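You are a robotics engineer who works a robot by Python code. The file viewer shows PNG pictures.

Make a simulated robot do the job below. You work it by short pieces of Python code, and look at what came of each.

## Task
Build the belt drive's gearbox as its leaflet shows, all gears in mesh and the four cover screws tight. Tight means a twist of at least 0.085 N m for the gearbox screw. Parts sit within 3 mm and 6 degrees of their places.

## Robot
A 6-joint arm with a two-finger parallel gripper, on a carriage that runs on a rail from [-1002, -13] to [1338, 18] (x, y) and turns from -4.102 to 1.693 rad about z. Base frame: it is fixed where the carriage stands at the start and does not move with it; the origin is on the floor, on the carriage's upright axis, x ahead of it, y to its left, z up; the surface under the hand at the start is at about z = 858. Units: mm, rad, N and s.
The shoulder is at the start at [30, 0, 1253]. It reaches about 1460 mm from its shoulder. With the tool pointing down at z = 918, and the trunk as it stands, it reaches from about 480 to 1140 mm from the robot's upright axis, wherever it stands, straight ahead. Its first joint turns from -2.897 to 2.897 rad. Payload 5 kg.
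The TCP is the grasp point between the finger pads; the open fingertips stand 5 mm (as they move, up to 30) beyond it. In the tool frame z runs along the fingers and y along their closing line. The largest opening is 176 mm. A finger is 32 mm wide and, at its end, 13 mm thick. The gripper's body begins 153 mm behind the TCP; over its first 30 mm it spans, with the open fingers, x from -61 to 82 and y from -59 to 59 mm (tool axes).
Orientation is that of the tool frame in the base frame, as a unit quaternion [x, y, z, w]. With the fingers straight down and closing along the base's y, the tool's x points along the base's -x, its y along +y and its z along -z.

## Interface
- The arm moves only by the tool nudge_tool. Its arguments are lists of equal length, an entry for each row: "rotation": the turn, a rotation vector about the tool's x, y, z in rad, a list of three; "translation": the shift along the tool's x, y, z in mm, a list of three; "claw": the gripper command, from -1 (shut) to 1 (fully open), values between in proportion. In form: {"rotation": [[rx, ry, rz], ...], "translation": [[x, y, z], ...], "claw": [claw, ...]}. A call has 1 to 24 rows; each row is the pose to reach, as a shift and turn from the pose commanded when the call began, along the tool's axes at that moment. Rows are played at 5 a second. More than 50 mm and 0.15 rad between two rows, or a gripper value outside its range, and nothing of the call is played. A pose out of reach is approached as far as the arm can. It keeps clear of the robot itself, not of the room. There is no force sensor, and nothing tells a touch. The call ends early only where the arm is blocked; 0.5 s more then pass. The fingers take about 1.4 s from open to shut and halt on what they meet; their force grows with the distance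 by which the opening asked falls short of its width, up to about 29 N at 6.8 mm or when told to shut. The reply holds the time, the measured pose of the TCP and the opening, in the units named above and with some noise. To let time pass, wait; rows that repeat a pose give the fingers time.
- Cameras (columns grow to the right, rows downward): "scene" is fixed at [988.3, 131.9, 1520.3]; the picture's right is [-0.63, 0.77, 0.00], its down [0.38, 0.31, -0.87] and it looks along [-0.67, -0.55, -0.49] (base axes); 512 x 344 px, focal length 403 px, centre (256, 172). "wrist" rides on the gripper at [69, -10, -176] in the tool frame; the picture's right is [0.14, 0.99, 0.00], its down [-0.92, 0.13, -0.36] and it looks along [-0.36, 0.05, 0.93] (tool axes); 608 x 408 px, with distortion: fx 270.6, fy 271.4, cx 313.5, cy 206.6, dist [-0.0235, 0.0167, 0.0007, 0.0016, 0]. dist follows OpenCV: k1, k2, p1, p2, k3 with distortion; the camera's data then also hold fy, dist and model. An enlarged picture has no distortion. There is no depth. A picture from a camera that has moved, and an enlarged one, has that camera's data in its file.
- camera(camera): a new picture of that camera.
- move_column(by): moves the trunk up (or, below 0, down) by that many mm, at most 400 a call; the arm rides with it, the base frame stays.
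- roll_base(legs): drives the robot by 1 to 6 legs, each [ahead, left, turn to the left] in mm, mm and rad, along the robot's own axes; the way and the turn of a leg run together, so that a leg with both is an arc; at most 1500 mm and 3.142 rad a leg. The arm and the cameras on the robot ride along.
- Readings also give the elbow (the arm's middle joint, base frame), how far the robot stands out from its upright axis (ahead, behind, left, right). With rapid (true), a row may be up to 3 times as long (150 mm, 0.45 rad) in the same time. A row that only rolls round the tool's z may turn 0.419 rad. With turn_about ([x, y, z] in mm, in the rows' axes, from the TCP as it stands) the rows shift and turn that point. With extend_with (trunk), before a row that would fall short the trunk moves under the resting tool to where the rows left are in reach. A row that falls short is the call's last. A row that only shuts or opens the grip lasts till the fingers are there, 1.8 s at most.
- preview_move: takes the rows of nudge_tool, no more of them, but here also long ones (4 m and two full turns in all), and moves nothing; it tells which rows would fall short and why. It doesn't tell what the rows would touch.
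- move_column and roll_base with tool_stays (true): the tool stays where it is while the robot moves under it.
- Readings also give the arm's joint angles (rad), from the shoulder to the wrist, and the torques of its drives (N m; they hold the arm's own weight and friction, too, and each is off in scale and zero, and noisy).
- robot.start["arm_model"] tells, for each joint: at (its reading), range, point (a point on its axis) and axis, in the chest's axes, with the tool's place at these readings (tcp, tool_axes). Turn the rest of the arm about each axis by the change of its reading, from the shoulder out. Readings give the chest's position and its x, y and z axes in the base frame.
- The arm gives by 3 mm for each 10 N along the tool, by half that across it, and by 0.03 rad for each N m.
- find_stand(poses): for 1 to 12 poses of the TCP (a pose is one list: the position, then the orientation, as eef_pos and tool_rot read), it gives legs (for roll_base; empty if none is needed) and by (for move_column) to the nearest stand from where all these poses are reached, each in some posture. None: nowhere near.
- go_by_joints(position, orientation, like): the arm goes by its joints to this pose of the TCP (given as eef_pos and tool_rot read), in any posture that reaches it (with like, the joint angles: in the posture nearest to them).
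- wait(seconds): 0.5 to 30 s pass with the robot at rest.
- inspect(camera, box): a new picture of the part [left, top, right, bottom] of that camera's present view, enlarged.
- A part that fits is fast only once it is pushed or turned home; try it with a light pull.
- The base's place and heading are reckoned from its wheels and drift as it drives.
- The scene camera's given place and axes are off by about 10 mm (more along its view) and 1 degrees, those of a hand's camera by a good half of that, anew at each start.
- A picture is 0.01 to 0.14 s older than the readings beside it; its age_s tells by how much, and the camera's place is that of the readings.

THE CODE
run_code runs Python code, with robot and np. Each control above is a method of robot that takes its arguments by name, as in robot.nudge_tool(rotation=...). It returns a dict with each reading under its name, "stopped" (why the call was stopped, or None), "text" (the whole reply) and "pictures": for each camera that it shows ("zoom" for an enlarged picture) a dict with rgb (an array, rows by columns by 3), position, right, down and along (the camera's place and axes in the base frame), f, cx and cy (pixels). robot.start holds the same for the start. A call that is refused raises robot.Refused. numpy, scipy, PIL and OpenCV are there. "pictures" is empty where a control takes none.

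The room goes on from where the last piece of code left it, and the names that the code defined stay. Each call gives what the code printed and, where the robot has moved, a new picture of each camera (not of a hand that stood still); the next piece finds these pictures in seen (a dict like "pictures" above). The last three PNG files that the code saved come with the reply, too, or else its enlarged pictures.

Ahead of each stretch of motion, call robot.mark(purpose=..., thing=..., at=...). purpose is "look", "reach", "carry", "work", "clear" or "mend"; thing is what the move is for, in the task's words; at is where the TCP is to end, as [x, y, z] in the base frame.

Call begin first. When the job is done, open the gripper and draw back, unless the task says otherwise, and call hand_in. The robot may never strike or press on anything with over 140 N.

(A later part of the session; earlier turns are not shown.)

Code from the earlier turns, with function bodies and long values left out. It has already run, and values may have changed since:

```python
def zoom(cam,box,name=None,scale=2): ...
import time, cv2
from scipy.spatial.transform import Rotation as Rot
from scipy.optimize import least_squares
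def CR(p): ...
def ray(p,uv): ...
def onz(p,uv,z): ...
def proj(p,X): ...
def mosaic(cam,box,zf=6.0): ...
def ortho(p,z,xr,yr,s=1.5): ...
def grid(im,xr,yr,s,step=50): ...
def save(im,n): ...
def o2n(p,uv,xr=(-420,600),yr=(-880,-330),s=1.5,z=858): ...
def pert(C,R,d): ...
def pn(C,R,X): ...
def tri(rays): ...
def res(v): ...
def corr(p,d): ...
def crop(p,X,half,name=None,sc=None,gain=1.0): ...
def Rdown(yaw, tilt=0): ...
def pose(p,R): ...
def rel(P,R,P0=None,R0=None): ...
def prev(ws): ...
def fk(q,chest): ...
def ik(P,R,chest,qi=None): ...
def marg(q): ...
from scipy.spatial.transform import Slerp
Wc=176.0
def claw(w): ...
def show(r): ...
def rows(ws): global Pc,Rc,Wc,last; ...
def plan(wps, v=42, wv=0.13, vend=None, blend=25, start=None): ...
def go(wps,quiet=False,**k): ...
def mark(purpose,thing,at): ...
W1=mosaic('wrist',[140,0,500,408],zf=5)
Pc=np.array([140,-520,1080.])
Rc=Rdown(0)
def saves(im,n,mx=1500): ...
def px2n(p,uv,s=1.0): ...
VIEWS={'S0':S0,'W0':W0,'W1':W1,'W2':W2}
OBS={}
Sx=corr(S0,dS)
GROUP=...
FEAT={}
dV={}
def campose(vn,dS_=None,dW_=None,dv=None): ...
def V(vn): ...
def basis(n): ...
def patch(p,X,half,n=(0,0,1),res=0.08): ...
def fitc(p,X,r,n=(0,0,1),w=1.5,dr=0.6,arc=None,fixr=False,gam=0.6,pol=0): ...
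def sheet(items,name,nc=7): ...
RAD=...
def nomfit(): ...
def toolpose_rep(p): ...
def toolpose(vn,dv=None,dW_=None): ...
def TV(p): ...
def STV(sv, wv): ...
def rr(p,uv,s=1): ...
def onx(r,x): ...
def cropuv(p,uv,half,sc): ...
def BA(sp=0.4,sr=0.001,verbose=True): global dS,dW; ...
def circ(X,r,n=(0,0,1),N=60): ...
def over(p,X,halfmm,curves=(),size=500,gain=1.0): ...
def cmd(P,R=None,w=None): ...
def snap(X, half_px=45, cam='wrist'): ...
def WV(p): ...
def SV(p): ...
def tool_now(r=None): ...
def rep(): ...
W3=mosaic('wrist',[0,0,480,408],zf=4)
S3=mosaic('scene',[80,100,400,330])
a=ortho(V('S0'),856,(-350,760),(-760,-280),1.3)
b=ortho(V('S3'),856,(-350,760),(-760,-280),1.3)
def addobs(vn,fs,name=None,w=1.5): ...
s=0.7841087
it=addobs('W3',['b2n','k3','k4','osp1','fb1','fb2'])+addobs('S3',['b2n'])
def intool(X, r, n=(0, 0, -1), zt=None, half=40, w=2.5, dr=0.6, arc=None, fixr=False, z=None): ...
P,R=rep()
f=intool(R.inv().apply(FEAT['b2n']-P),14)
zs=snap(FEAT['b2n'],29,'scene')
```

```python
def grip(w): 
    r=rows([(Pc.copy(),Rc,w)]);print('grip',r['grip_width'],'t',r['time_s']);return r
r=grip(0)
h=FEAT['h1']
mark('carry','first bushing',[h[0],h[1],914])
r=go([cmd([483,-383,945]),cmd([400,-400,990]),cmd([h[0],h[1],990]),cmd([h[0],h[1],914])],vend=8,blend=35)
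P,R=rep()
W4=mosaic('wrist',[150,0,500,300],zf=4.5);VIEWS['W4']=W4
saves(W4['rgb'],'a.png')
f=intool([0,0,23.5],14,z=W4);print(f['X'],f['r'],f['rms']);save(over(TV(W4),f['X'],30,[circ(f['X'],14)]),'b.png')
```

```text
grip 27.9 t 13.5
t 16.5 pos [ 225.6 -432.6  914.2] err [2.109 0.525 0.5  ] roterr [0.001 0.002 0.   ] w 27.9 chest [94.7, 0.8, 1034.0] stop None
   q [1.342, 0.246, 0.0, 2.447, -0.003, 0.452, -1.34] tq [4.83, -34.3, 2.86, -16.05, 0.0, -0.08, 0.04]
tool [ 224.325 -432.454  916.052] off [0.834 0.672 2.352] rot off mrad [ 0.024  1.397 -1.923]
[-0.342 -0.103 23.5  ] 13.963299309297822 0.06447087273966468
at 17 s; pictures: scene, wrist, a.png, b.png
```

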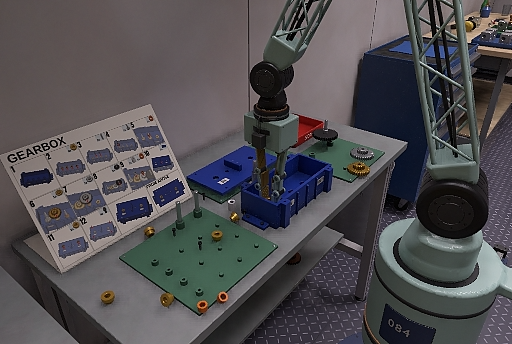

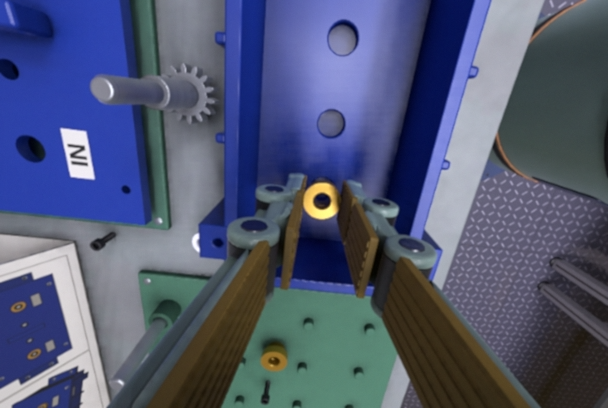

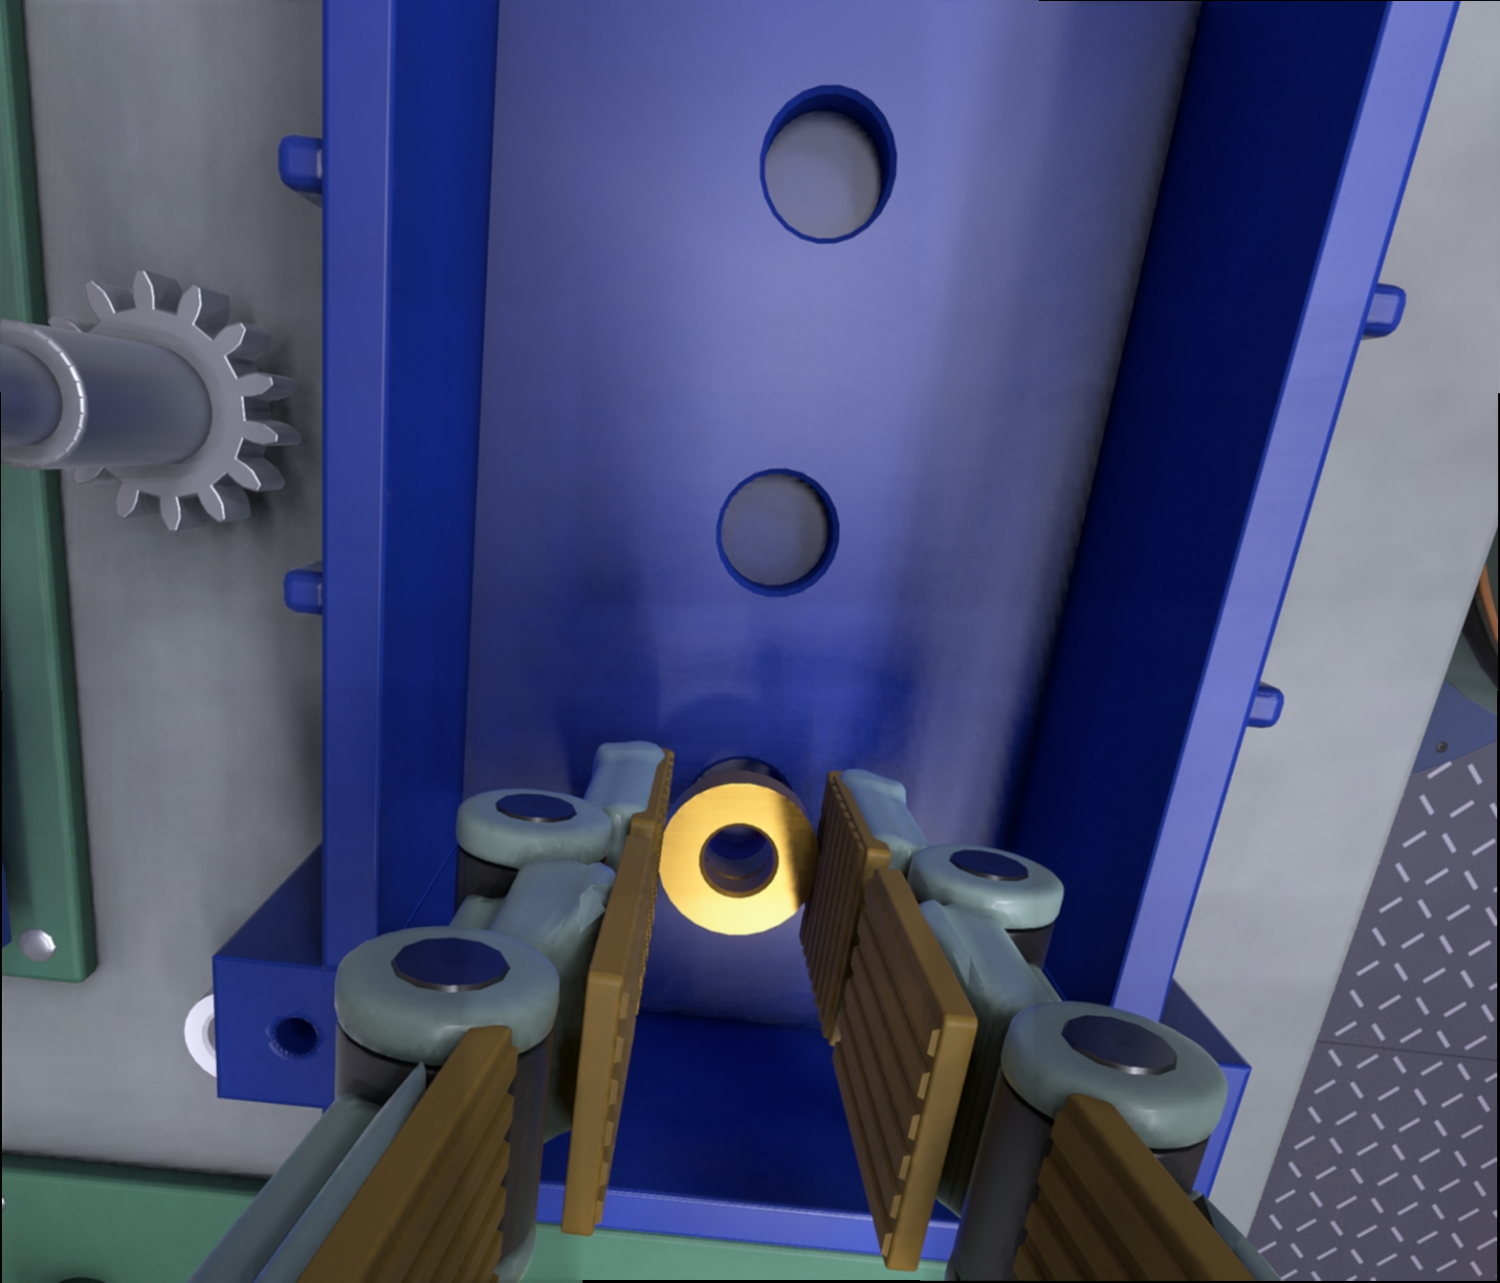

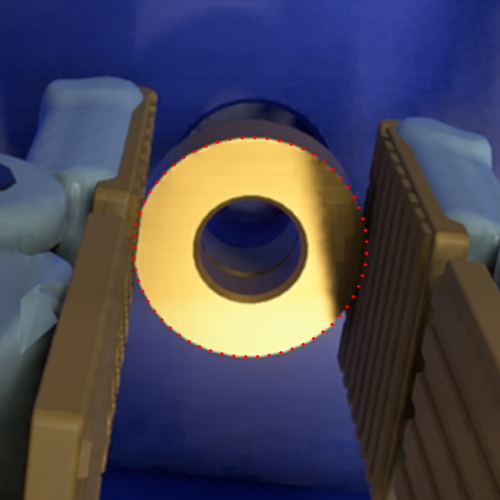

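```python
NV=[4]
def tile(p0,X,rad,cam='wrist'):
    # p0: corrected native picture; zoom on X with about rad mm round it
    u,v=proj(p0,X);d=(np.asarray(X)-p0['position'])@p0['along'];W_,H_=(608,408) if cam=='wrist' else (512,344)
    if d<30: return None
    if cam=='wrist':
        x,y=(u-p0['cx'])/p0['f'],(v-p0['cy'])/p0['fy'];r2=x*x+y*y;k=1-0.0235*r2+0.0167*r2*r2;u=x*k*p0['f']+p0['cx'];v=y*k*p0['fy']+p0['cy']
    rp=rad*p0['f']/d
    if not(rp*0.5<u<W_-rp*0.5 and rp*0.5<v<H_-rp*0.5): return None
    hh=min(H_/2,max(H_/12,rp*1.25+4));hw=hh*W_/H_;u=np.clip(u,hw,W_-hw);v=np.clip(v,hh,H_-hh)
    z=robot.inspect(camera=cam,box=[int(u-hw),int(v-hh),int(u+hw),int(v+hh)])['pictures']['zoom'];z['cam']=cam;return z
def withpose(z,C,R):
    q=dict(z);q.update(position=C,right=R[:,0],down=R[:,1],along=R[:,2]);return q
def frad(f): return 11.05 if f in('h1','h2','h3','h4') else RAD[f]
def pnp(vn,sp=0.8,sr=0.0012):
    ks=[k for k in OBS if k[0]==vn]
    if not ks: return None
    X=np.array([FEAT[k[1]] for k in ks]);ob=np.array([OBS[k][0] for k in ks]);sg=np.array([OBS[k][1] for k in ks])[:,None]*1.5
    f=lambda d:np.r_[((pn(*campose(vn,dv=d),X)-ob)/sg).ravel(),d[:3]/sp,d[3:]/sr]
    o=least_squares(f,np.zeros(6),loss='soft_l1',x_scale='jac');dV[vn]=o.x
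    return {k[1]:np.round(o.fun[2*i:2*i+2],1).tolist() for i,k in enumerate(ks)}
TILES={}
def locate(fs,name='c.png',w=2.5,vn=None):
    global CUR
    if vn is None: NV[0]+=1;vn='W%d'%NV[0]
    p=robot.camera(camera='wrist')['pictures']['wrist']
    if vn not in VIEWS: VIEWS[vn]=p
    p0=withpose(p,*campose(vn));T={}
    for f in fs:
        arc=None
        if not isinstance(f,str): f,arc=f
        z=tile(p0,FEAT[f],frad(f)+4)
        if z is not None: T[f]=(z,arc)
    for ww in(w,0.6):
        it=[]
        for f,(z,arc) in T.items():
            h=f in('h1','h2','h3','h4')
            R_=fitc(withpose(z,*campose(vn)),FEAT[f],frad(f),w=ww,dr=0.2,arc=arc,fixr=h or arc is not None)
            good=R_['rms']<0.13 and R_['ok']>0.7 and abs(R_['r']-frad(f))<0.3
            sg=0.0002*(2.5 if f[0] in'lk' or f=='hold' or arc is not None else 1)
            if good: OBS[vn,f]=(R_['n'],sg)
            else: OBS.pop((vn,f),None)
            it.append((f"{f} r{R_['r']:.2f} e{R_['rms']:.2f} {'' if good else 'BAD'}",R_['vis']))
        res_=pnp(vn)
    if name and it: sheet(it,name)
    P,R=toolpose(vn);R=Rot.from_matrix(R);CUR=(P,R,vn)
    print(vn,'res',res_);print('  tool',P,'off',P-Pc,'rot off',(R*Rc.inv()).as_rotvec()*1000,'rep-diff',toolpose_rep(p)[0]-P)
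    return P,R
P,R=locate(['h2','h3','l1','cIN','cA1','cs3','b1'],vn='W4')
o=BA(sp=0.6,sr=0.001)
P,R=toolpose('W4');print(P,P-Pc,FEAT['h1'],FEAT['h2'],P+R@np.array([-0.34,-0.1,41.5]))
save(over(V('W4'),FEAT['h1'],25,[circ(FEAT['h1'],11.05)],gain=1.5),'b.png')
```

```text
W4 res {'h2': [-0.6, 0.2], 'h3': [-0.0, -0.7], 'l1': [0.3, 0.7], 'cIN': [0.1, -0.2], 'cs3': [0.5, 0.4], 'b1': [-0.2, 0.1]}
  tool [ 224.357 -433.153  915.427] off [ 0.865 -0.027  1.727] rot off [0.497 1.974 0.091] rep-diff [-0.032  0.699  0.625]
cost 25.30505880554752 n 201
dS [ 6.224 -4.353 -4.702] [-4.257  3.406 -0.83 ] sd [1.231 0.955 0.828] [0.667 1.138 0.851]
dW [-5.669 -2.358 12.635] [ 1.669 -4.827  6.286] sd [0.172 0.271 0.561] [0.959 0.989 1.005]
W0 [-0.202 -0.284 -0.733] [-0.618 -2.403 -0.318]
W1 [ 0.505  0.582 -0.69 ] [-1.453  0.187 -0.237]
W2 [0.238 0.01  0.274] [ 0.037 -0.334  1.42 ]
W3 [-0.257 -0.412 -0.114] [0.769 0.784 0.471]
W4 [-0.494 -0.084  0.419] [ 0.365  0.426 -1.036]
[ 224.384 -432.864  915.606] [0.893 0.261 1.906] [ 224.404 -431.933  864.091] [ 171.923 -432.617  864.087] [ 224.734 -432.923  874.106]
at 17 s; pictures: c.png, b.png
```

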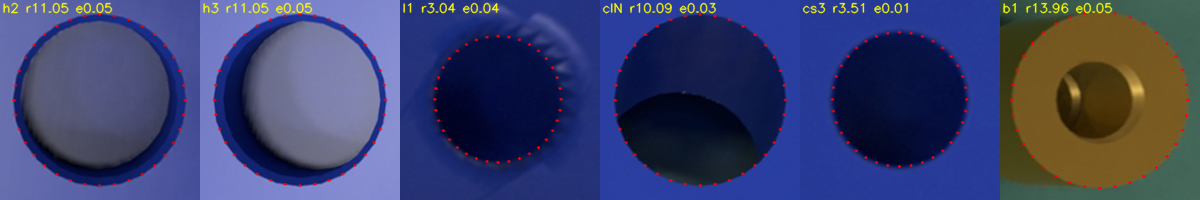

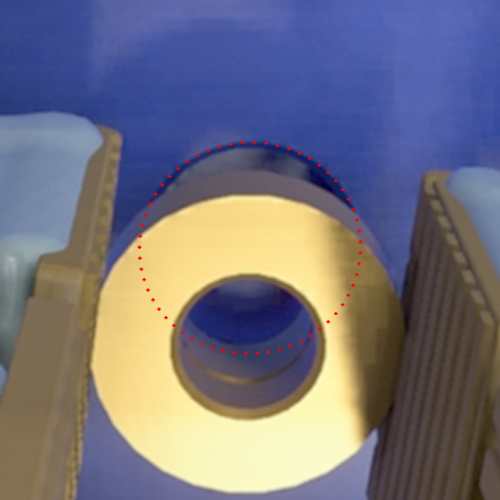

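```python
def line(d,n,w=None,R=None):
    # straight move of the commanded pose by d in n rows
    d=np.array(d,float);sl=Slerp([0,1],Rot.concatenate([Rc,Rc if R is None else R]))
    return [(Pc+d*(i+1)/n,sl((i+1)/n),Wc if w is None else w) for i in range(n)]
def seq(ds,w=None):
    return [(Pc+np.array(d,float),Rc,Wc if w is None else w) for d in ds]
mark('work','first bushing',[224.1,-431.9,895.6])
c=np.array([-0.33,1.0,0])
r=rows(seq([c+[0,0,-z] for z in(4,8,11,14,17,20,22)]));show(r)
P,R=locate(['h2','h3','l1','cIN','cs3','b1'])
f=intool([0,0,23.5],14);print(f['X'],f['r'],f['rms'],'top',P+R.apply(f['X']))
save(over(TV(f['z']),f['X'],30,[circ(f['X'],14)]),'b.png')
```

```text
t 18.2 pos [ 223.3 -433.   895.1] err [ 0.139 -0.875  3.4  ] roterr [-0.001  0.002  0.   ] w 27.9 chest [94.6, 1.1, 1034.1] stop None
   q [1.344, 0.279, 0.0, 2.466, -0.003, 0.396, -1.34] tq [4.31, -30.74, 2.48, -15.13, 0.16, -0.76, 0.01]
W5 res {'h2': [-0.2, 0.0], 'h3': [0.1, 0.3], 'l1': [0.8, -0.3], 'cs3': [-0.6, -0.2], 'b1': [0.6, -0.0]}
  tool [ 223.567 -432.152  896.149] off [ 0.406 -0.026  4.449] rot off [ 0.19   1.979 -1.32 ] rep-diff [-0.271 -0.679  0.865]
[-0.346 -0.038 23.5  ] 13.982666049687268 0.04817989839179855 top [ 223.914 -432.162  872.649]
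at 18 s; pictures: scene, wrist, c.png, b.png
```

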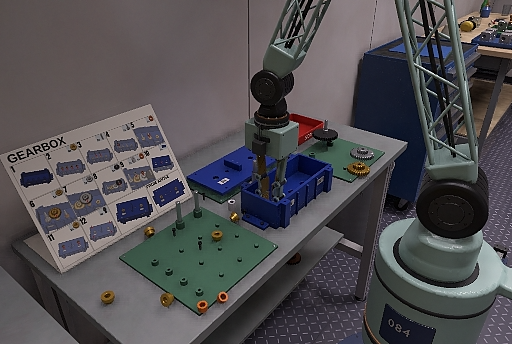

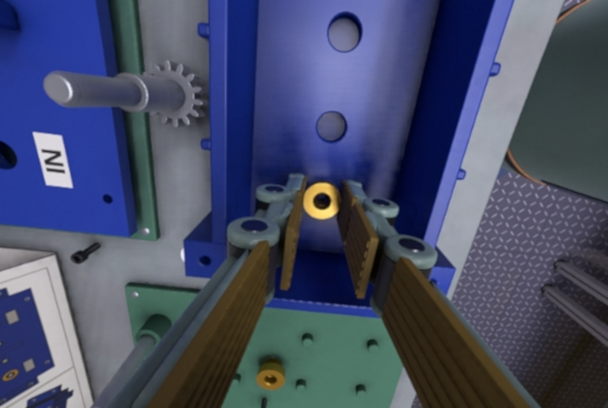

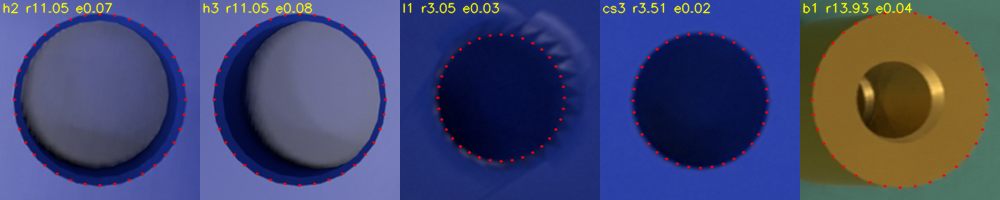

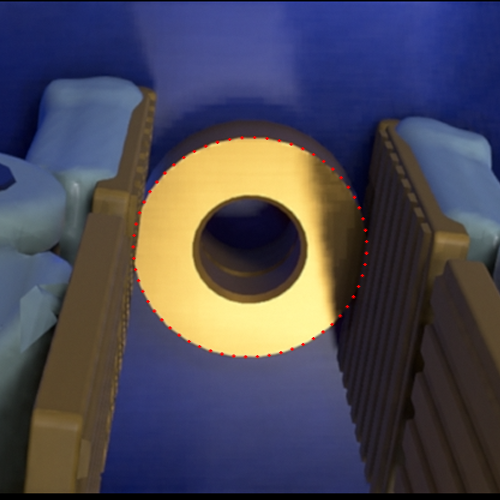

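```python
mark('work','first bushing',[224.1,-431.9,895.6])
r=rows(seq([[0.2,0,-3],[0.3,0,-6]]));show(r)
P,R=locate(['h2','h3','l1','cs3','b1'],None)
f=intool([0,0,23.5],14);print(f['X'],f['r'],f['rms'],'top',P+R.apply(f['X']))
r=rows(seq([[0,0,5],[0,0,9],[0,0,11.5]]));show(r)
P,R=locate(['h2','h3','l1','cs3','b1'],None)
f=intool([0,0,23.5],14);print(f['X'],f['r'],f['rms'],'top',P+R.apply(f['X']))
```

```text
t 18.8 pos [ 223.4 -433.1  894.7] err [-0.061 -0.975  9.   ] roterr [-0.001  0.002 -0.002] w 27.9 chest [94.6, 1.3, 1034.2] stop None
   q [1.344, 0.281, 0.0, 2.466, -0.002, 0.394, -1.342] tq [5.56, -24.0, 2.91, -10.94, 0.1, -0.53, -0.05]
W6 res {'h2': [-0.1, 0.1], 'h3': [-0.0, 0.3], 'l1': [0.8, -0.2], 'cs3': [-0.6, -0.3], 'b1': [0.6, -0.0]}
  tool [ 223.652 -432.272  895.748] off [ 0.191 -0.147 10.048] rot off [-0.493  0.902 -2.717] rep-diff [-0.35  -0.679  0.835]
[-0.498 -0.018 23.5  ] 14.006809566135399 0.058611369615896344 top [ 224.176 -432.279  872.249]
t 19.9 pos [ 224.  -432.6  900. ] err [ 0.539 -0.475  2.8  ] roterr [0.001 0.004 0.   ] w 27.9 chest [94.7, 0.8, 1033.9] stop None
   q [1.344, 0.272, 0.0, 2.463, -0.003, 0.408, -1.342] tq [5.73, -34.71, 2.87, -15.38, -0.03, 0.06, 0.07]
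W7 res {'h2': [0.2, -0.1], 'h3': [-0.1, 0.1], 'l1': [-0.1, 0.2], 'cs3': [-0.1, 0.1], 'b1': [0.1, -0.2]}
  tool [ 223.615 -432.255  899.832] off [ 0.154 -0.13   2.632] rot off [-0.735  1.369 -0.463] rep-diff [ 0.095 -0.847 -0.349]
[-0.514 -0.022 23.5  ] 14.01263830485001 0.062428493125748004 top [ 224.144 -432.271  876.332]
at 20 s; pictures: scene, wrist, 292_zoom.png, 293_zoom.png, 296_zoom.png
```

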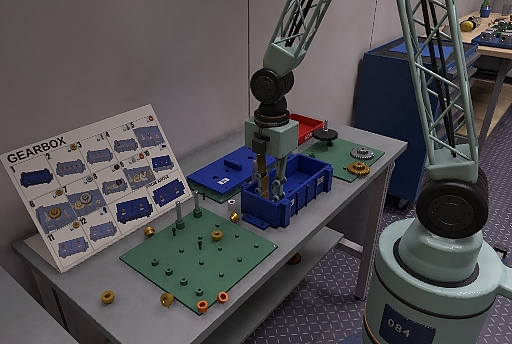

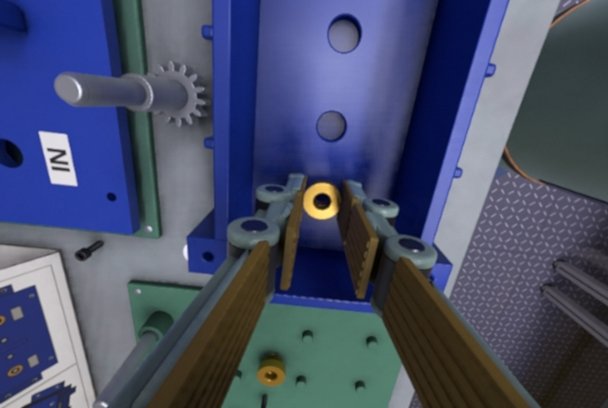

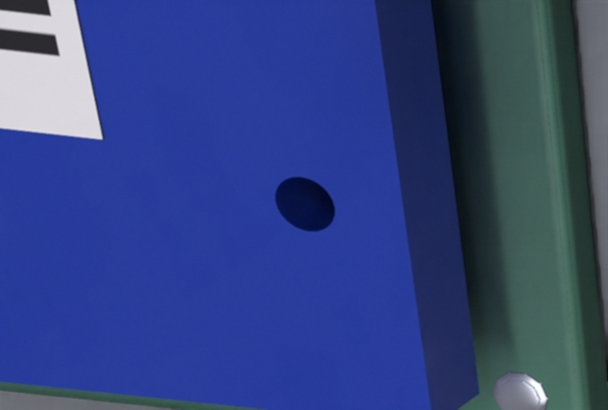

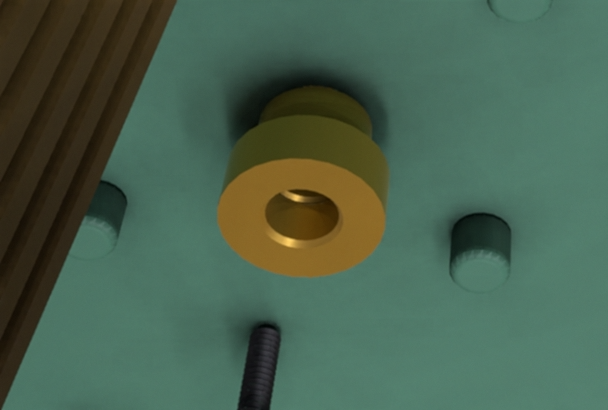

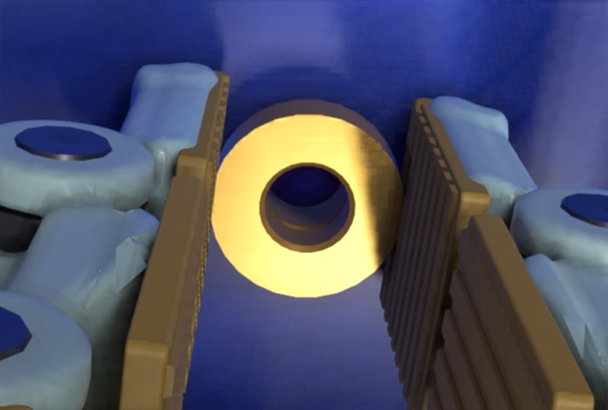

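```python
mark('work','first bushing',[224.1,-432.1,895.8])
r=rows(seq([[0,0.1,z] for z in(5,9,9,4,0,-4,-8,-12,-15,-17,-17)]));show(r)
P,R=locate(['h2','h3','l1','cs3','b1'],None)
f=intool([0,0,23.5],14);print(f['X'],f['r'],f['rms'],'top',P+R.apply(f['X']))
r=rows(seq([[0,0,7],[0,0,13],[0,0,16.5]]));show(r)
P,R=locate(['h2','h3','l1','cs3','b1'],None)
f=intool([0,0,23.5],14);print(f['X'],f['r'],f['rms'],'top',P+R.apply(f['X']))
save(over(TV(f['z']),f['X'],30,[circ(f['X'],14)]),'b.png')
```

```text
t 22.1 pos [ 223.9 -433.   895.3] err [ 0.439 -0.975 15.1  ] roterr [-0.001  0.002  0.   ] w 27.9 chest [94.2, 1.8, 1034.0] stop None
   q [1.344, 0.283, 0.0, 2.466, 0.0, 0.394, -1.346] tq [6.09, -14.67, 2.76, -9.74, -0.27, -2.21, 0.09]
W8 res {'h2': [-0.1, -0.2], 'h3': [-0.0, 0.3], 'l1': [0.1, 0.1], 'cs3': [-0.2, -0.4], 'b1': [0.6, 0.2]}
  tool [ 223.554 -432.093  895.527] off [ 0.093 -0.068 15.327] rot off [-1.158  0.286 -0.765] rep-diff [-0.478 -0.404 -1.002]
[-0.52   0.002 23.5  ] 14.019084280846322 0.059610891821529455 top [ 224.114 -432.095  872.028]
t 23.1 pos [ 223.5 -431.4  897.6] err [0.039 0.625 0.9  ] roterr [0.003 0.006 0.002] w 27.9 chest [95.4, 1.4, 1033.3] stop None
   q [1.34, 0.276, 0.0, 2.461, -0.009, 0.41, -1.337] tq [4.75, -34.62, 2.87, -17.48, 0.25, -1.03, 0.1]
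W9 res {'h2': [0.1, -0.2], 'h3': [-0.2, 0.1], 'l1': [0.3, -0.2], 'cs3': [-0.1, -0.1], 'b1': [0.2, 0.2]}
  tool [ 224.089 -432.417  898.595] off [ 0.628 -0.392  1.895] rot off [ 3.79   4.579 -0.202] rep-diff [ 0.969 -0.897 -0.363]
[-0.53 -0.01 23.5 ] 14.015084610146822 0.060965085119328584 top [ 224.559 -432.315  875.094]
at 23 s; pictures: scene, wrist, b.png
```

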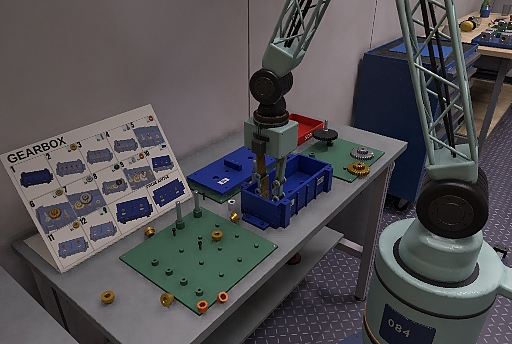

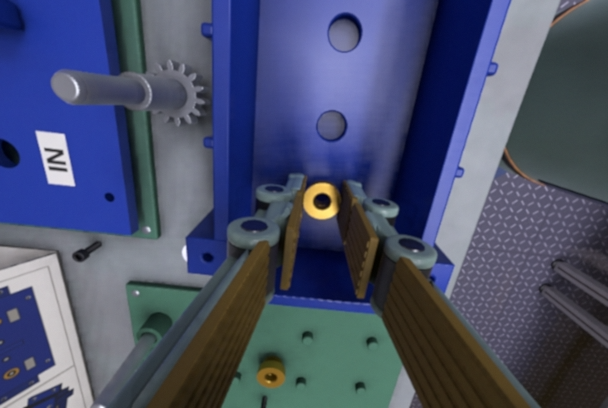

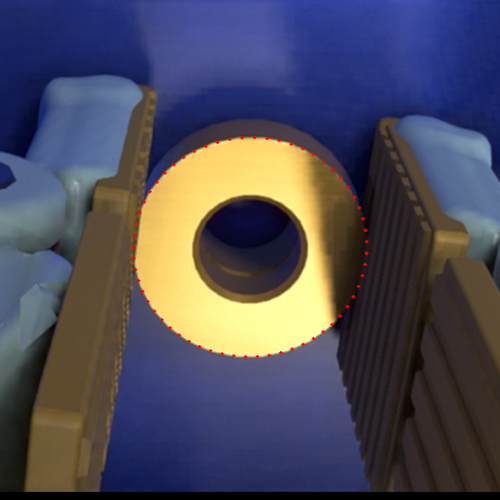

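```python
mark('work','first bushing',[224.1,-432.1,895.8])
r=rows(seq([[0,0,-3],[0,0,-4.5]]))
mark('clear','first bushing',[224,-432,985])
r=grip(42)
OFF=np.array([0.8,0.1,1.2]);ROFF=Rot.from_rotvec([0,0.002,-0.0005])
b=FEAT['b1']
mark('reach','second bushing',[b[0],b[1],897.8])
r=go([cmd([224.3,-432,985],Rdown(0)),cmd([340,-447,985]),cmd([b[0],b[1],945]),cmd([b[0],b[1],897.8])],vend=6,blend=30)
P,R=locate(['k3','k4','osp1','b1'])
f=intool(R.inv().apply(FEAT['b1']-P),14);print(f['X'],f['r'],f['rms'])
save(over(TV(f['z']),f['X'],30,[circ(f['X'],14)]),'b.png')
```

```text
grip 41.1 t 24.4
t 27.1 pos [ 412.9 -458.2  897. ] err [-0.458 -1.798  0.4  ] roterr [ 0.002  0.006 -0.   ] w 41.7 chest [95.3, 1.5, 1033.5] stop None
   q [1.007, 0.372, 0.0, 2.269, -0.005, 0.504, -1.004] tq [5.51, -40.94, 2.63, -16.54, 0.12, -0.07, 0.0]
W10 res {'k3': [-0.1, 0.5], 'k4': [0.1, 0.1], 'osp1': [0.1, -0.3], 'b1': [-0.1, 0.1]}
  tool [ 412.869 -457.604  898.207] off [-0.49  -1.202  1.607] rot off [ 1.271  3.778 -1.304] rep-diff [-0.023  0.088  0.203]
[-1.312  1.299 24.041] 13.994303727326477 0.047213558196033324
at 27 s; pictures: scene, wrist, c.png, b.png
```

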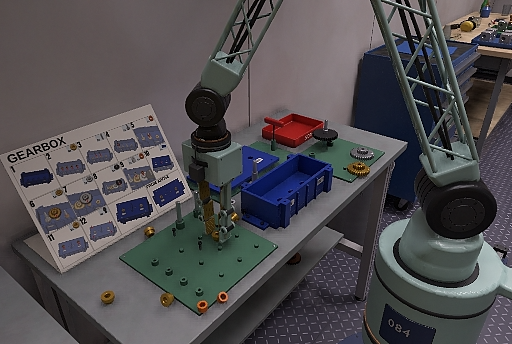

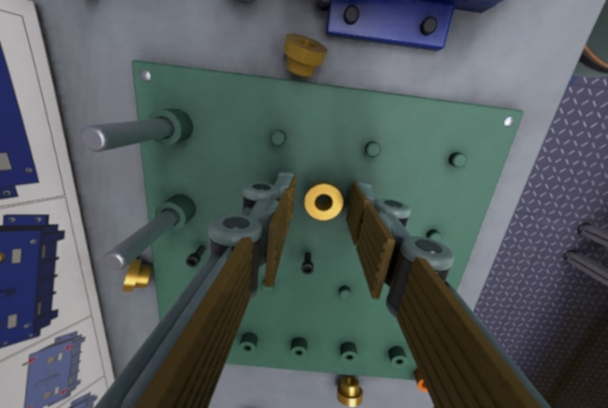

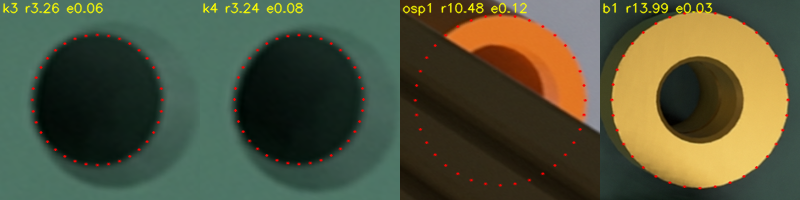

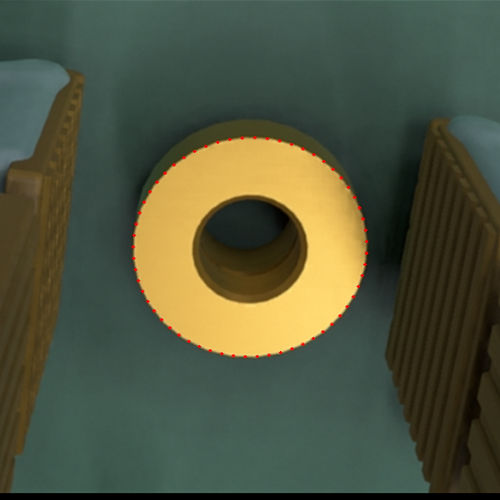

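```python
OBS.pop(('W10','osp1'))
zt=24.04
r=grip(0)
h=FEAT['h2']
mark('carry','second bushing',[h[0]-1.3,h[1],912])
r=go([cmd([413,-456,950]),cmd([340,-447,990]),cmd([h[0]-1.3,h[1],990]),cmd([h[0]-1.3,h[1],912])],vend=8,blend=35)
P,R=locate(['h3','h4','cIN','cA1','cA2','cs3','l1','k3','k2'])
f=intool([-1.3,0,zt],14);print(f['X'],f['r'],f['rms'])
bot=P+R.apply(f['X']+[0,0,18]);print(bot,h,h-bot)
save(over(TV(f['z']),f['X'],30,[circ(f['X'],14)]),'b.png')
```

```text
grip 27.0 t 27.8
t 30.6 pos [ 170.8 -435.   910.4] err [ 0.977 -2.283 -0.4  ] roterr [ 0.002  0.006 -0.   ] w 27.0 chest [95.4, 1.3, 1033.5] stop None
   q [1.461, 0.244, 0.0, 2.466, -0.009, 0.433, -1.456] tq [5.29, -33.76, 2.77, -15.08, 0.05, -0.06, -0.05]
W11 res {'h3': [0.3, 0.0], 'h4': [-0.1, -0.0], 'cIN': [-0.1, 0.2], 'cA1': [-0.3, 0.2], 'cs3': [0.4, -0.6]}
  tool [ 170.883 -434.004  911.7  ] off [ 1.06  -1.287  0.9  ] rot off [ 0.914  2.65  -0.913] rep-diff [ 1.56  -1.112 -0.233]
[-1.248 -0.047 24.04 ] 13.98631875467443 0.0649478100226898
[ 172.104 -434.014  869.659] [ 171.923 -432.617  864.087] [-0.181  1.396 -5.572]
at 31 s; pictures: scene, wrist, c.png, b.png
```

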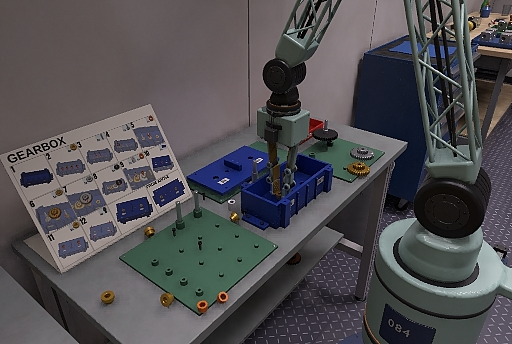

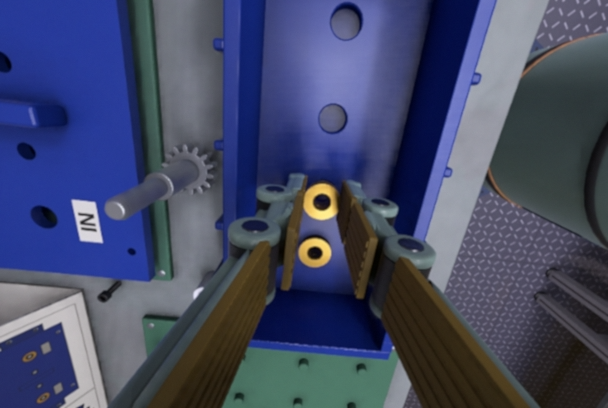

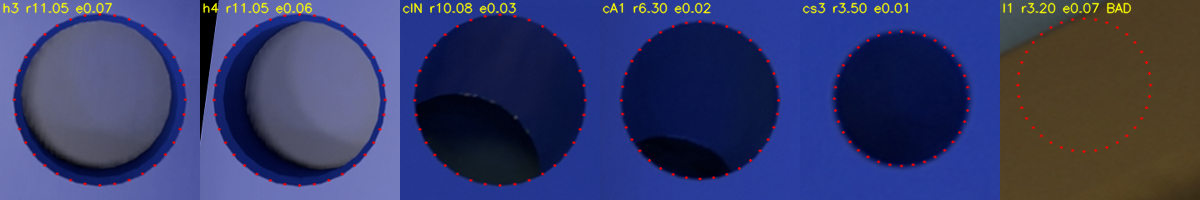

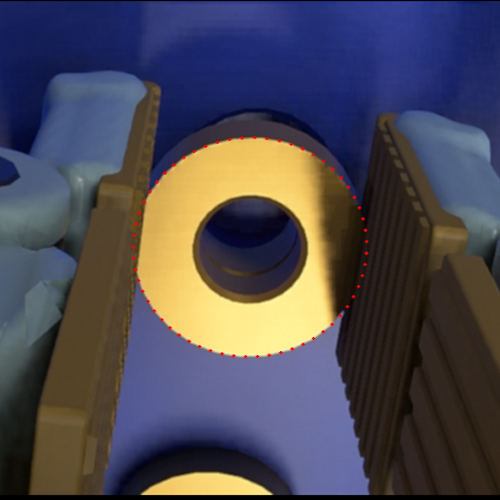

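```python
FEAT['B1']=FEAT['h1']+[0,0,8.2];RAD['B1']=14.0
z=snap(FEAT['B1'],40);f1=fitc(withpose(z,*campose('W11')),FEAT['B1'],14,w=1.5);print(f1['X'],f1['r'],f1['rms']);OBS['W11','B1']=(f1['n'],0.0002)
mark('work','second bushing',[170.7,-432.6,896])
c=np.array([-0.18,1.4,0])
r=rows(seq([c+[0,0,-z] for z in(2,5,8,12,16,19)]));show(r)
P,R=locate(['h3','h4','cIN','cA1','cs3','B1'],None)
f=intool([-1.3,0,zt],14);print(f['X'],f['r'],f['rms'],'top',P+R.apply(f['X']))
save(over(TV(f['z']),f['X'],30,[circ(f['X'],14)]),'b.png')
```

```text
[ 224.36  -432.227  872.291] 14.042818227554207 0.05125204442210111
t 32.1 pos [ 170.4 -432.7  895.9] err [ 0.757 -1.383  4.1  ] roterr [ 0.004  0.006 -0.   ] w 27.0 chest [95.4, 1.5, 1033.6] stop None
   q [1.461, 0.272, 0.0, 2.48, -0.005, 0.394, -1.459] tq [4.48, -30.19, 2.43, -13.13, 0.07, -0.05, 0.02]
W12 res {'h3': [-0.1, -0.1], 'cIN': [-0.3, -0.1], 'cs3': [0.2, -0.6], 'B1': [3.9, 0.6], 'h4': [-0.7, 0.1]}
  tool [ 170.582 -432.272  896.64 ] off [ 0.939 -0.955  4.84 ] rot off [ 4.947  3.681 -0.621] rep-diff [-0.023 -0.904  0.867]
[-1.273 -0.025 24.04 ] 13.990844667840378 0.04899848445699414 top [ 171.814 -432.179  872.598]
at 32 s; pictures: scene, wrist, b.png
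```

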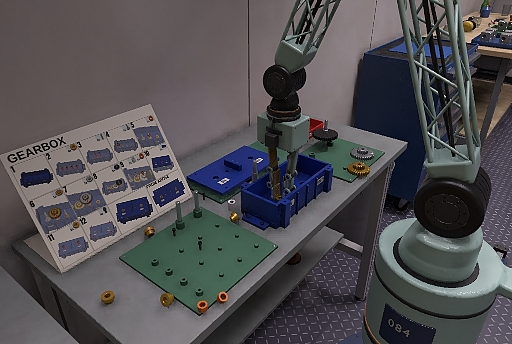

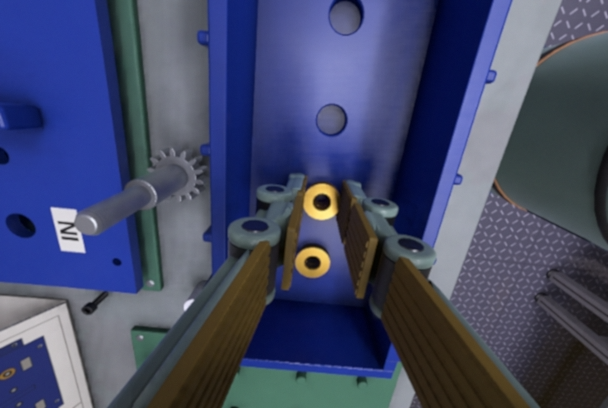

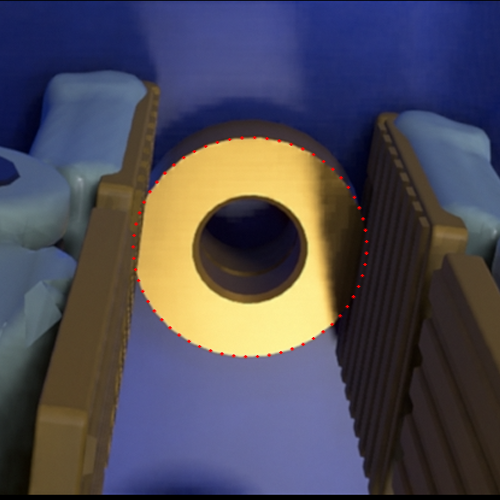

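```python
FEAT['B1']=f1['X'].copy()
X=onz(V('S0'),proj(Sx,[800-256/2.5,-700+465/2.5,858]),868)
fb=fitc(V('S0'),X,14,w=3);print(fb['X'],fb['r'],fb['rms']);FEAT['bf']=fb['X'];RAD['bf']=14.0;OBS['S0','bf']=(fb['n'],0.00012)
mark('clear','second bushing',[171,-432,985])
r=rows(seq([[0,0,2.5]],w=42))
r=grip(42) if r['grip_width']<36 else r
OFF=np.array([0.5,-0.7,1.2]);ROFF=Rot.from_rotvec([0.001,0.003,-0.0007])
b=FEAT['bf']
mark('reach','third bushing',[b[0],b[1],891.8])
r=go([cmd([171,-432.3,985],Rdown(0)),cmd([620,-485,985]),cmd([b[0],b[1],940]),cmd([b[0],b[1],891.8])],vend=6,blend=30)
P,R=locate(['k1','k2','k3','k4','osp1','bf'])
f=intool(R.inv().apply(FEAT['bf']-P),14);print(f['X'],f['r'],f['rms'])
save(over(TV(f['z']),f['X'],30,[circ(f['X'],14)]),'b.png')
```

```text
[ 707.927 -497.349  868.   ] 13.851348611854895 0.08398157494155781
t 37.2 pos [ 711.1 -496.6  891.1] err [3.673 0.049 0.5  ] roterr [ 0.003  0.007 -0.001] w 42.0 chest [95.4, 1.2, 1033.5] stop None
   q [0.703, 0.621, 0.0, 1.763, -0.002, 0.761, -0.703] tq [3.18, -60.63, 3.01, -20.42, 0.13, -0.09, -0.03]
W13 res {'k4': [-0.3, -0.4], 'bf': [0.2, 0.3]}
  tool [ 711.538 -495.06   891.789] off [4.111 1.59  1.189] rot off [-0.616  5.11  10.163] rep-diff [-1.712 -1.279 -0.394]
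[ 3.615 -2.255 23.8  ] 13.863923630565777 0.0470160998051436
at 37 s; pictures: scene, wrist, c.png, b.png
```

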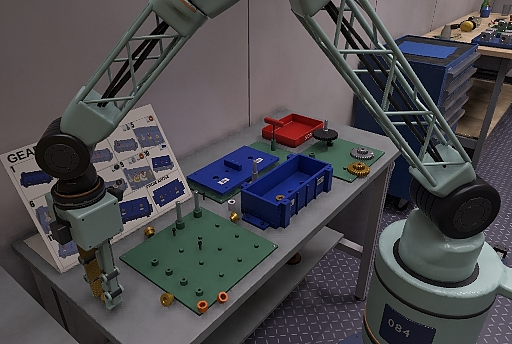

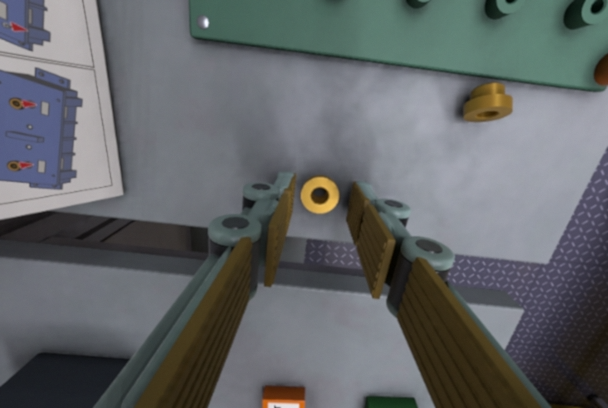

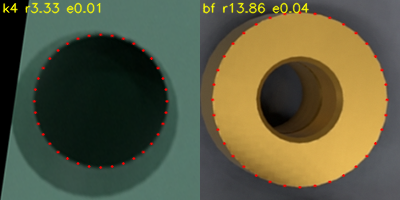

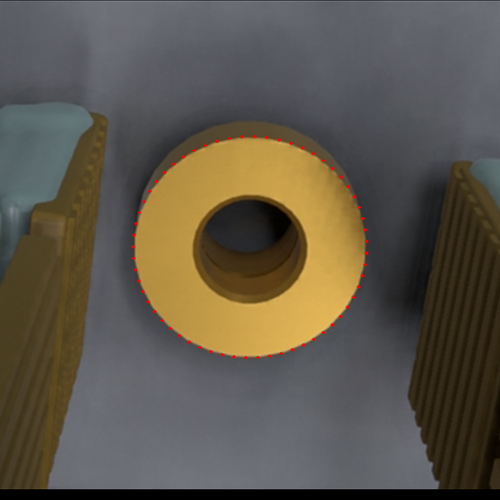

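```python
p=VIEWS['W13'];p0=withpose(p,*campose('W13'))
TILES['W13','C']=tile(p0,[625,-402,862],25)
z=tile(p0,FEAT['rvC'],10);TILES['W13','rvC']=z
fr=fitc(withpose(z,*campose('W13')),FEAT['rvC'],4,w=3,dr=1);print(fr['X'],fr['r'],FEAT['rvC'])
OBS['W13','rvC']=(fr['n'],0.001)
FEAT['bf']=onz(V('S0'),proj(V('S0'),FEAT['bf']),866.0)
o=BA(sp=0.6,sr=0.001)
print(FEAT['bf'],toolpose('W13')[0]-Pc)
for zt in(24.5,25.5,26.5):
    f2=fitc(TV(f['z']),onz(TV(f['z']),proj(TV(f['z']),f['X']),zt),14,n=(0,0,-1),w=.5);print(f2['X'],f2['r'])
print(fitc(V('S0'),FEAT['bf'],14,w=1)['r'])
save(np.hstack([cv2.resize(fr['vis'],(410,410)),cv2.resize(TILES['W13','C']['rgb'],(608,410))]),'a.png')
```

```text
[ 608.316 -587.338  856.149] 3.6690668004442393 [ 605.991 -588.113  856.149]
cost 41.421749065166736 n 281
dS [ 6.409 -4.472 -4.374] [-4.285  2.885 -1.24 ] sd [1.098 0.878 0.735] [0.623 0.994 0.784]
dW [-5.702 -2.312 12.629] [ 1.836 -4.61   5.076] sd [0.15  0.236 0.557] [0.677 0.859 0.974]
W0 [-0.818 -0.159 -0.64 ] [-0.735 -2.393  0.323]
W1 [ 0.051  0.624 -0.603] [-1.575  0.107  0.347]
W10 [-0.405 -0.029  0.129] [ 0.138 -0.119 -0.476]
W11 [ 0.846 -0.999 -0.691] [ 1.273 -0.045 -0.438]
W12 [ 0.32  -0.191  0.96 ] [-0.034  0.471 -0.283]
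W13 [-0.842  0.37  -0.095] [-0.123 -0.379  0.04 ]
W2 [-0.063 -0.059  0.321] [-0.074 -0.448  1.97 ]
W3 [-0.571 -0.456 -0.083] [0.709 0.666 0.987]
W4 [-1.045 -0.036  0.417] [ 0.455  0.87  -0.357]
W5 [0.298 0.055 0.942] [ 0.045 -0.653 -0.344]
W6 [0.285 0.141 0.942] [ 0.063 -0.632 -0.311]
W7 [ 0.295  0.29  -0.325] [0.643 0.526 0.147]
W8 [-0.161  0.648 -0.737] [-1.301  0.21  -0.28 ]
W9 [ 0.464 -0.715 -0.635] [-0.501  0.502 -0.643]
[ 707.178 -499.259  866.11 ] [ 2.85  -0.546  1.021]
[ 3.374 -2.22  24.5  ] 13.916542626026024
[ 3.021 -2.127 25.5  ] 13.992570981824617
[ 2.703 -2.083 26.5  ] 14.063411631024875
13.88898657355691
at 37 s; pictures: a.png
```

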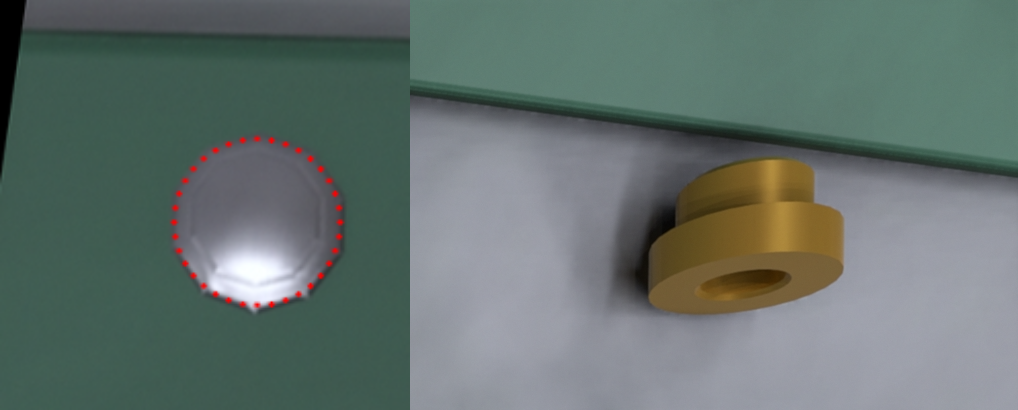

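```python
mark('reach','third bushing',[707.5,-499.3,890.3])
r=rows([(Pc+[-2.7,-2.1,-1.5],Rc,37),(Pc+[-2.7,-2.1,-1.5],Rc,0)]);print(r['grip_width'])
h=FEAT['h3'];OFF=np.array([0.9,-0.9,1.0])
mark('carry','third bushing',[h[0],h[1],912])
r=go([cmd([705,-499,935]),cmd([620,-488,990]),cmd([h[0],h[1],990]),cmd([h[0],h[1],912])],vend=8,blend=35)
FEAT['B2']=FEAT['h2']+[0,0,8.2];RAD['B2']=14.0
P,R=locate(['h4','cOUT','cA1','cA2','cs4','l2','l4','B1'])
def held_circle(X,r,**k):
    f=intool(X,r,**k);C=TV(f['z'])['position'];Xd=C+(f['X']-C)*r/f['r'];print('held',f['X'],'r',round(f['r'],3),'rms',round(f['rms'],3),'by size',Xd);f['Xd']=Xd;return f
f=held_circle([0,0,24.1],14.0)
bot=P+R.apply(f['Xd']+[0,0,18]);print(bot,h,h-bot)
save(over(TV(f['z']),f['X'],30,[circ(f['X'],14)]),'b.png')
```

```text
27.7
t 42.7 pos [ 113.4 -434.1  912.5] err [-0.184 -1.123  1.5  ] roterr [0.001 0.007 0.001] w 27.7 chest [95.4, 1.3, 1033.5] stop None
   q [1.592, 0.239, 0.0, 2.47, -0.009, 0.433, -1.587] tq [5.53, -32.74, 3.22, -15.57, 0.12, -0.18, -0.05]
W14 res {'h4': [-0.4, -0.3], 'cA1': [-0.3, 0.4], 'cA2': [0.5, 0.2], 'l2': [0.7, -0.6], 'l4': [0.5, 0.2], 'B1': [-0.6, -0.0]}
  tool [ 113.927 -434.846  913.15 ] off [ 0.343 -1.87   2.15 ] rot off [ 0.931  5.258 -0.874] rep-diff [ 0.237  0.462 -0.954]
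held [ 1.249 -0.046 24.1  ] r 14.008 rms 0.065 by size [ 1.285 -0.055 23.997]
[ 112.548 -434.904  871.156] [ 114.484 -433.877  864.121] [ 1.937  1.027 -7.035]
at 43 s; pictures: scene, wrist, c.png, b.png
```

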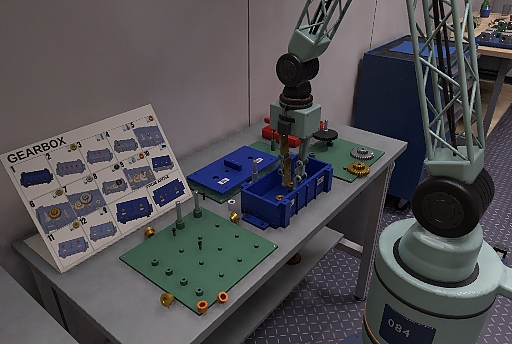

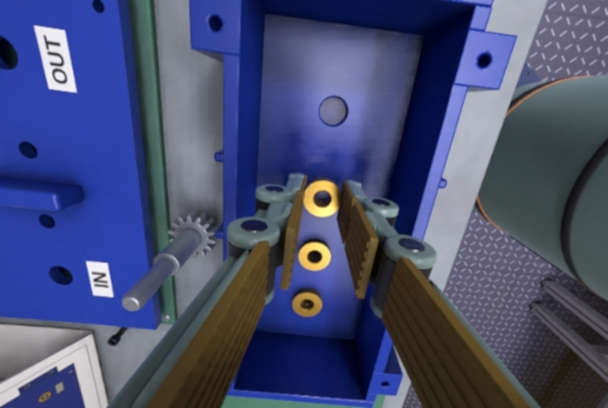

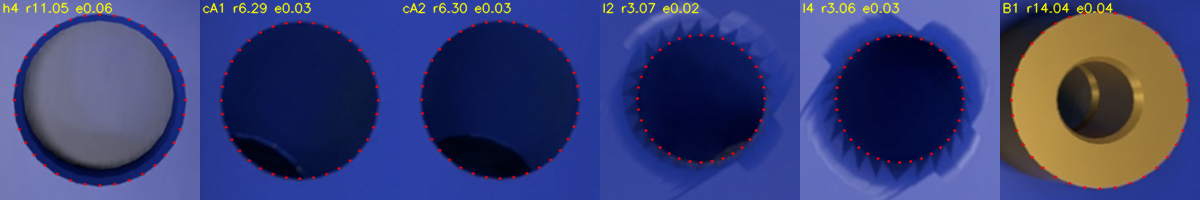

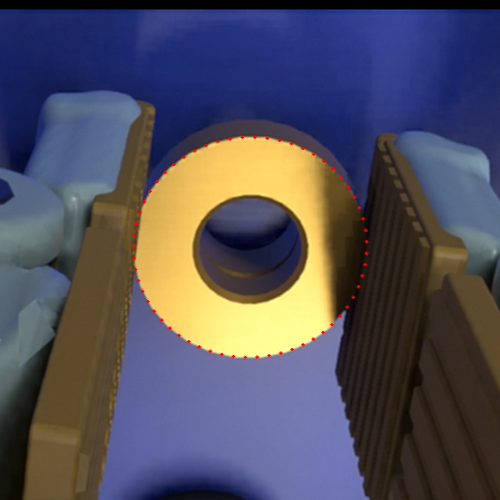

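```python
z=snap(FEAT['B2'],40);f1=fitc(withpose(z,*campose('W14')),FEAT['B2'],14,w=1.5);print(f1['X'],f1['r']);OBS['W14','B2']=(f1['n'],0.0002);FEAT['B2']=f1['X'].copy();GROUP['B']=['B1','B2','B3','B4']
mark('work','third bushing',[115.8,-433.9,896])
c=np.array([1.94,1.0,0])
r=rows(seq([c+[0,0,-z] for z in(3,6,9,13,17,20)]));show(r)
P,R=locate(['h4','cA1','cA2','l2','l4','B1','B2'],None)
f=held_circle([1.25,0,24.1],14.0);print('top',P+R.apply(f['X']))
def bush_curves(X,n):
    n=np.array(n,float);return [circ(X,14,n),circ(X-8*n,14,n),circ(X-17*n,9.9,n),circ(X,7,n)]
def nvec(az,tilt): return np.array([np.cos(np.radians(az))*np.sin(np.radians(tilt)),np.sin(np.radians(az))*np.sin(np.radians(tilt)),np.cos(np.radians(tilt))])
TB=dict(C=(np.array([636,-399,861.]),nvec(-5,64)),A=(np.array([505,-622,861.]),nvec(-90,64)),B=(np.array([313,-483,861.]),nvec(180,64)))
vw=dict(C=[V('S0'),V('W2'),V('W1'),withpose(TILES['W13','C'],*campose('W13'))],A=[V('S0'),V('W2'),V('W3'),V('W1')],B=[V('S0'),V('W2'),V('W3'),V('W1')])
save(np.vstack([np.hstack([over(p,TB[k][0]-8*TB[k][1],26,bush_curves(*TB[k]),370,1.3) for p in vw[k]]) for k in 'CAB']),'a.png')
```

```text
[ 171.872 -432.627  872.322] 14.042658383354516
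t 44.1 pos [ 116.  -433.5  894.8] err [ 0.476 -1.523  3.8  ] roterr [-0.005  0.003 -0.003] w 27.7 chest [95.4, 1.6, 1033.6] stop None
   q [1.59, 0.269, 0.0, 2.489, 0.002, 0.379, -1.592] tq [4.91, -28.82, 3.46, -13.34, 0.12, -0.67, -0.2]
W15 res {'h4': [-0.3, -0.2], 'cA1': [0.2, 0.1], 'l4': [0.4, -0.1], 'B1': [-0.2, -0.0], 'B2': [0.0, 0.1]}
  tool [ 115.939 -433.855  895.88 ] off [ 0.415 -1.879  4.88 ] rot off [-3.549  1.132 -2.477] rep-diff [ 0.624  0.078 -0.558]
held [ 1.185 -0.011 24.1  ] r 14.037 rms 0.049 by size [ 1.357 -0.05  23.604]
top [ 114.799 -433.974  871.779]
at 44 s; pictures: scene, wrist, a.png
```

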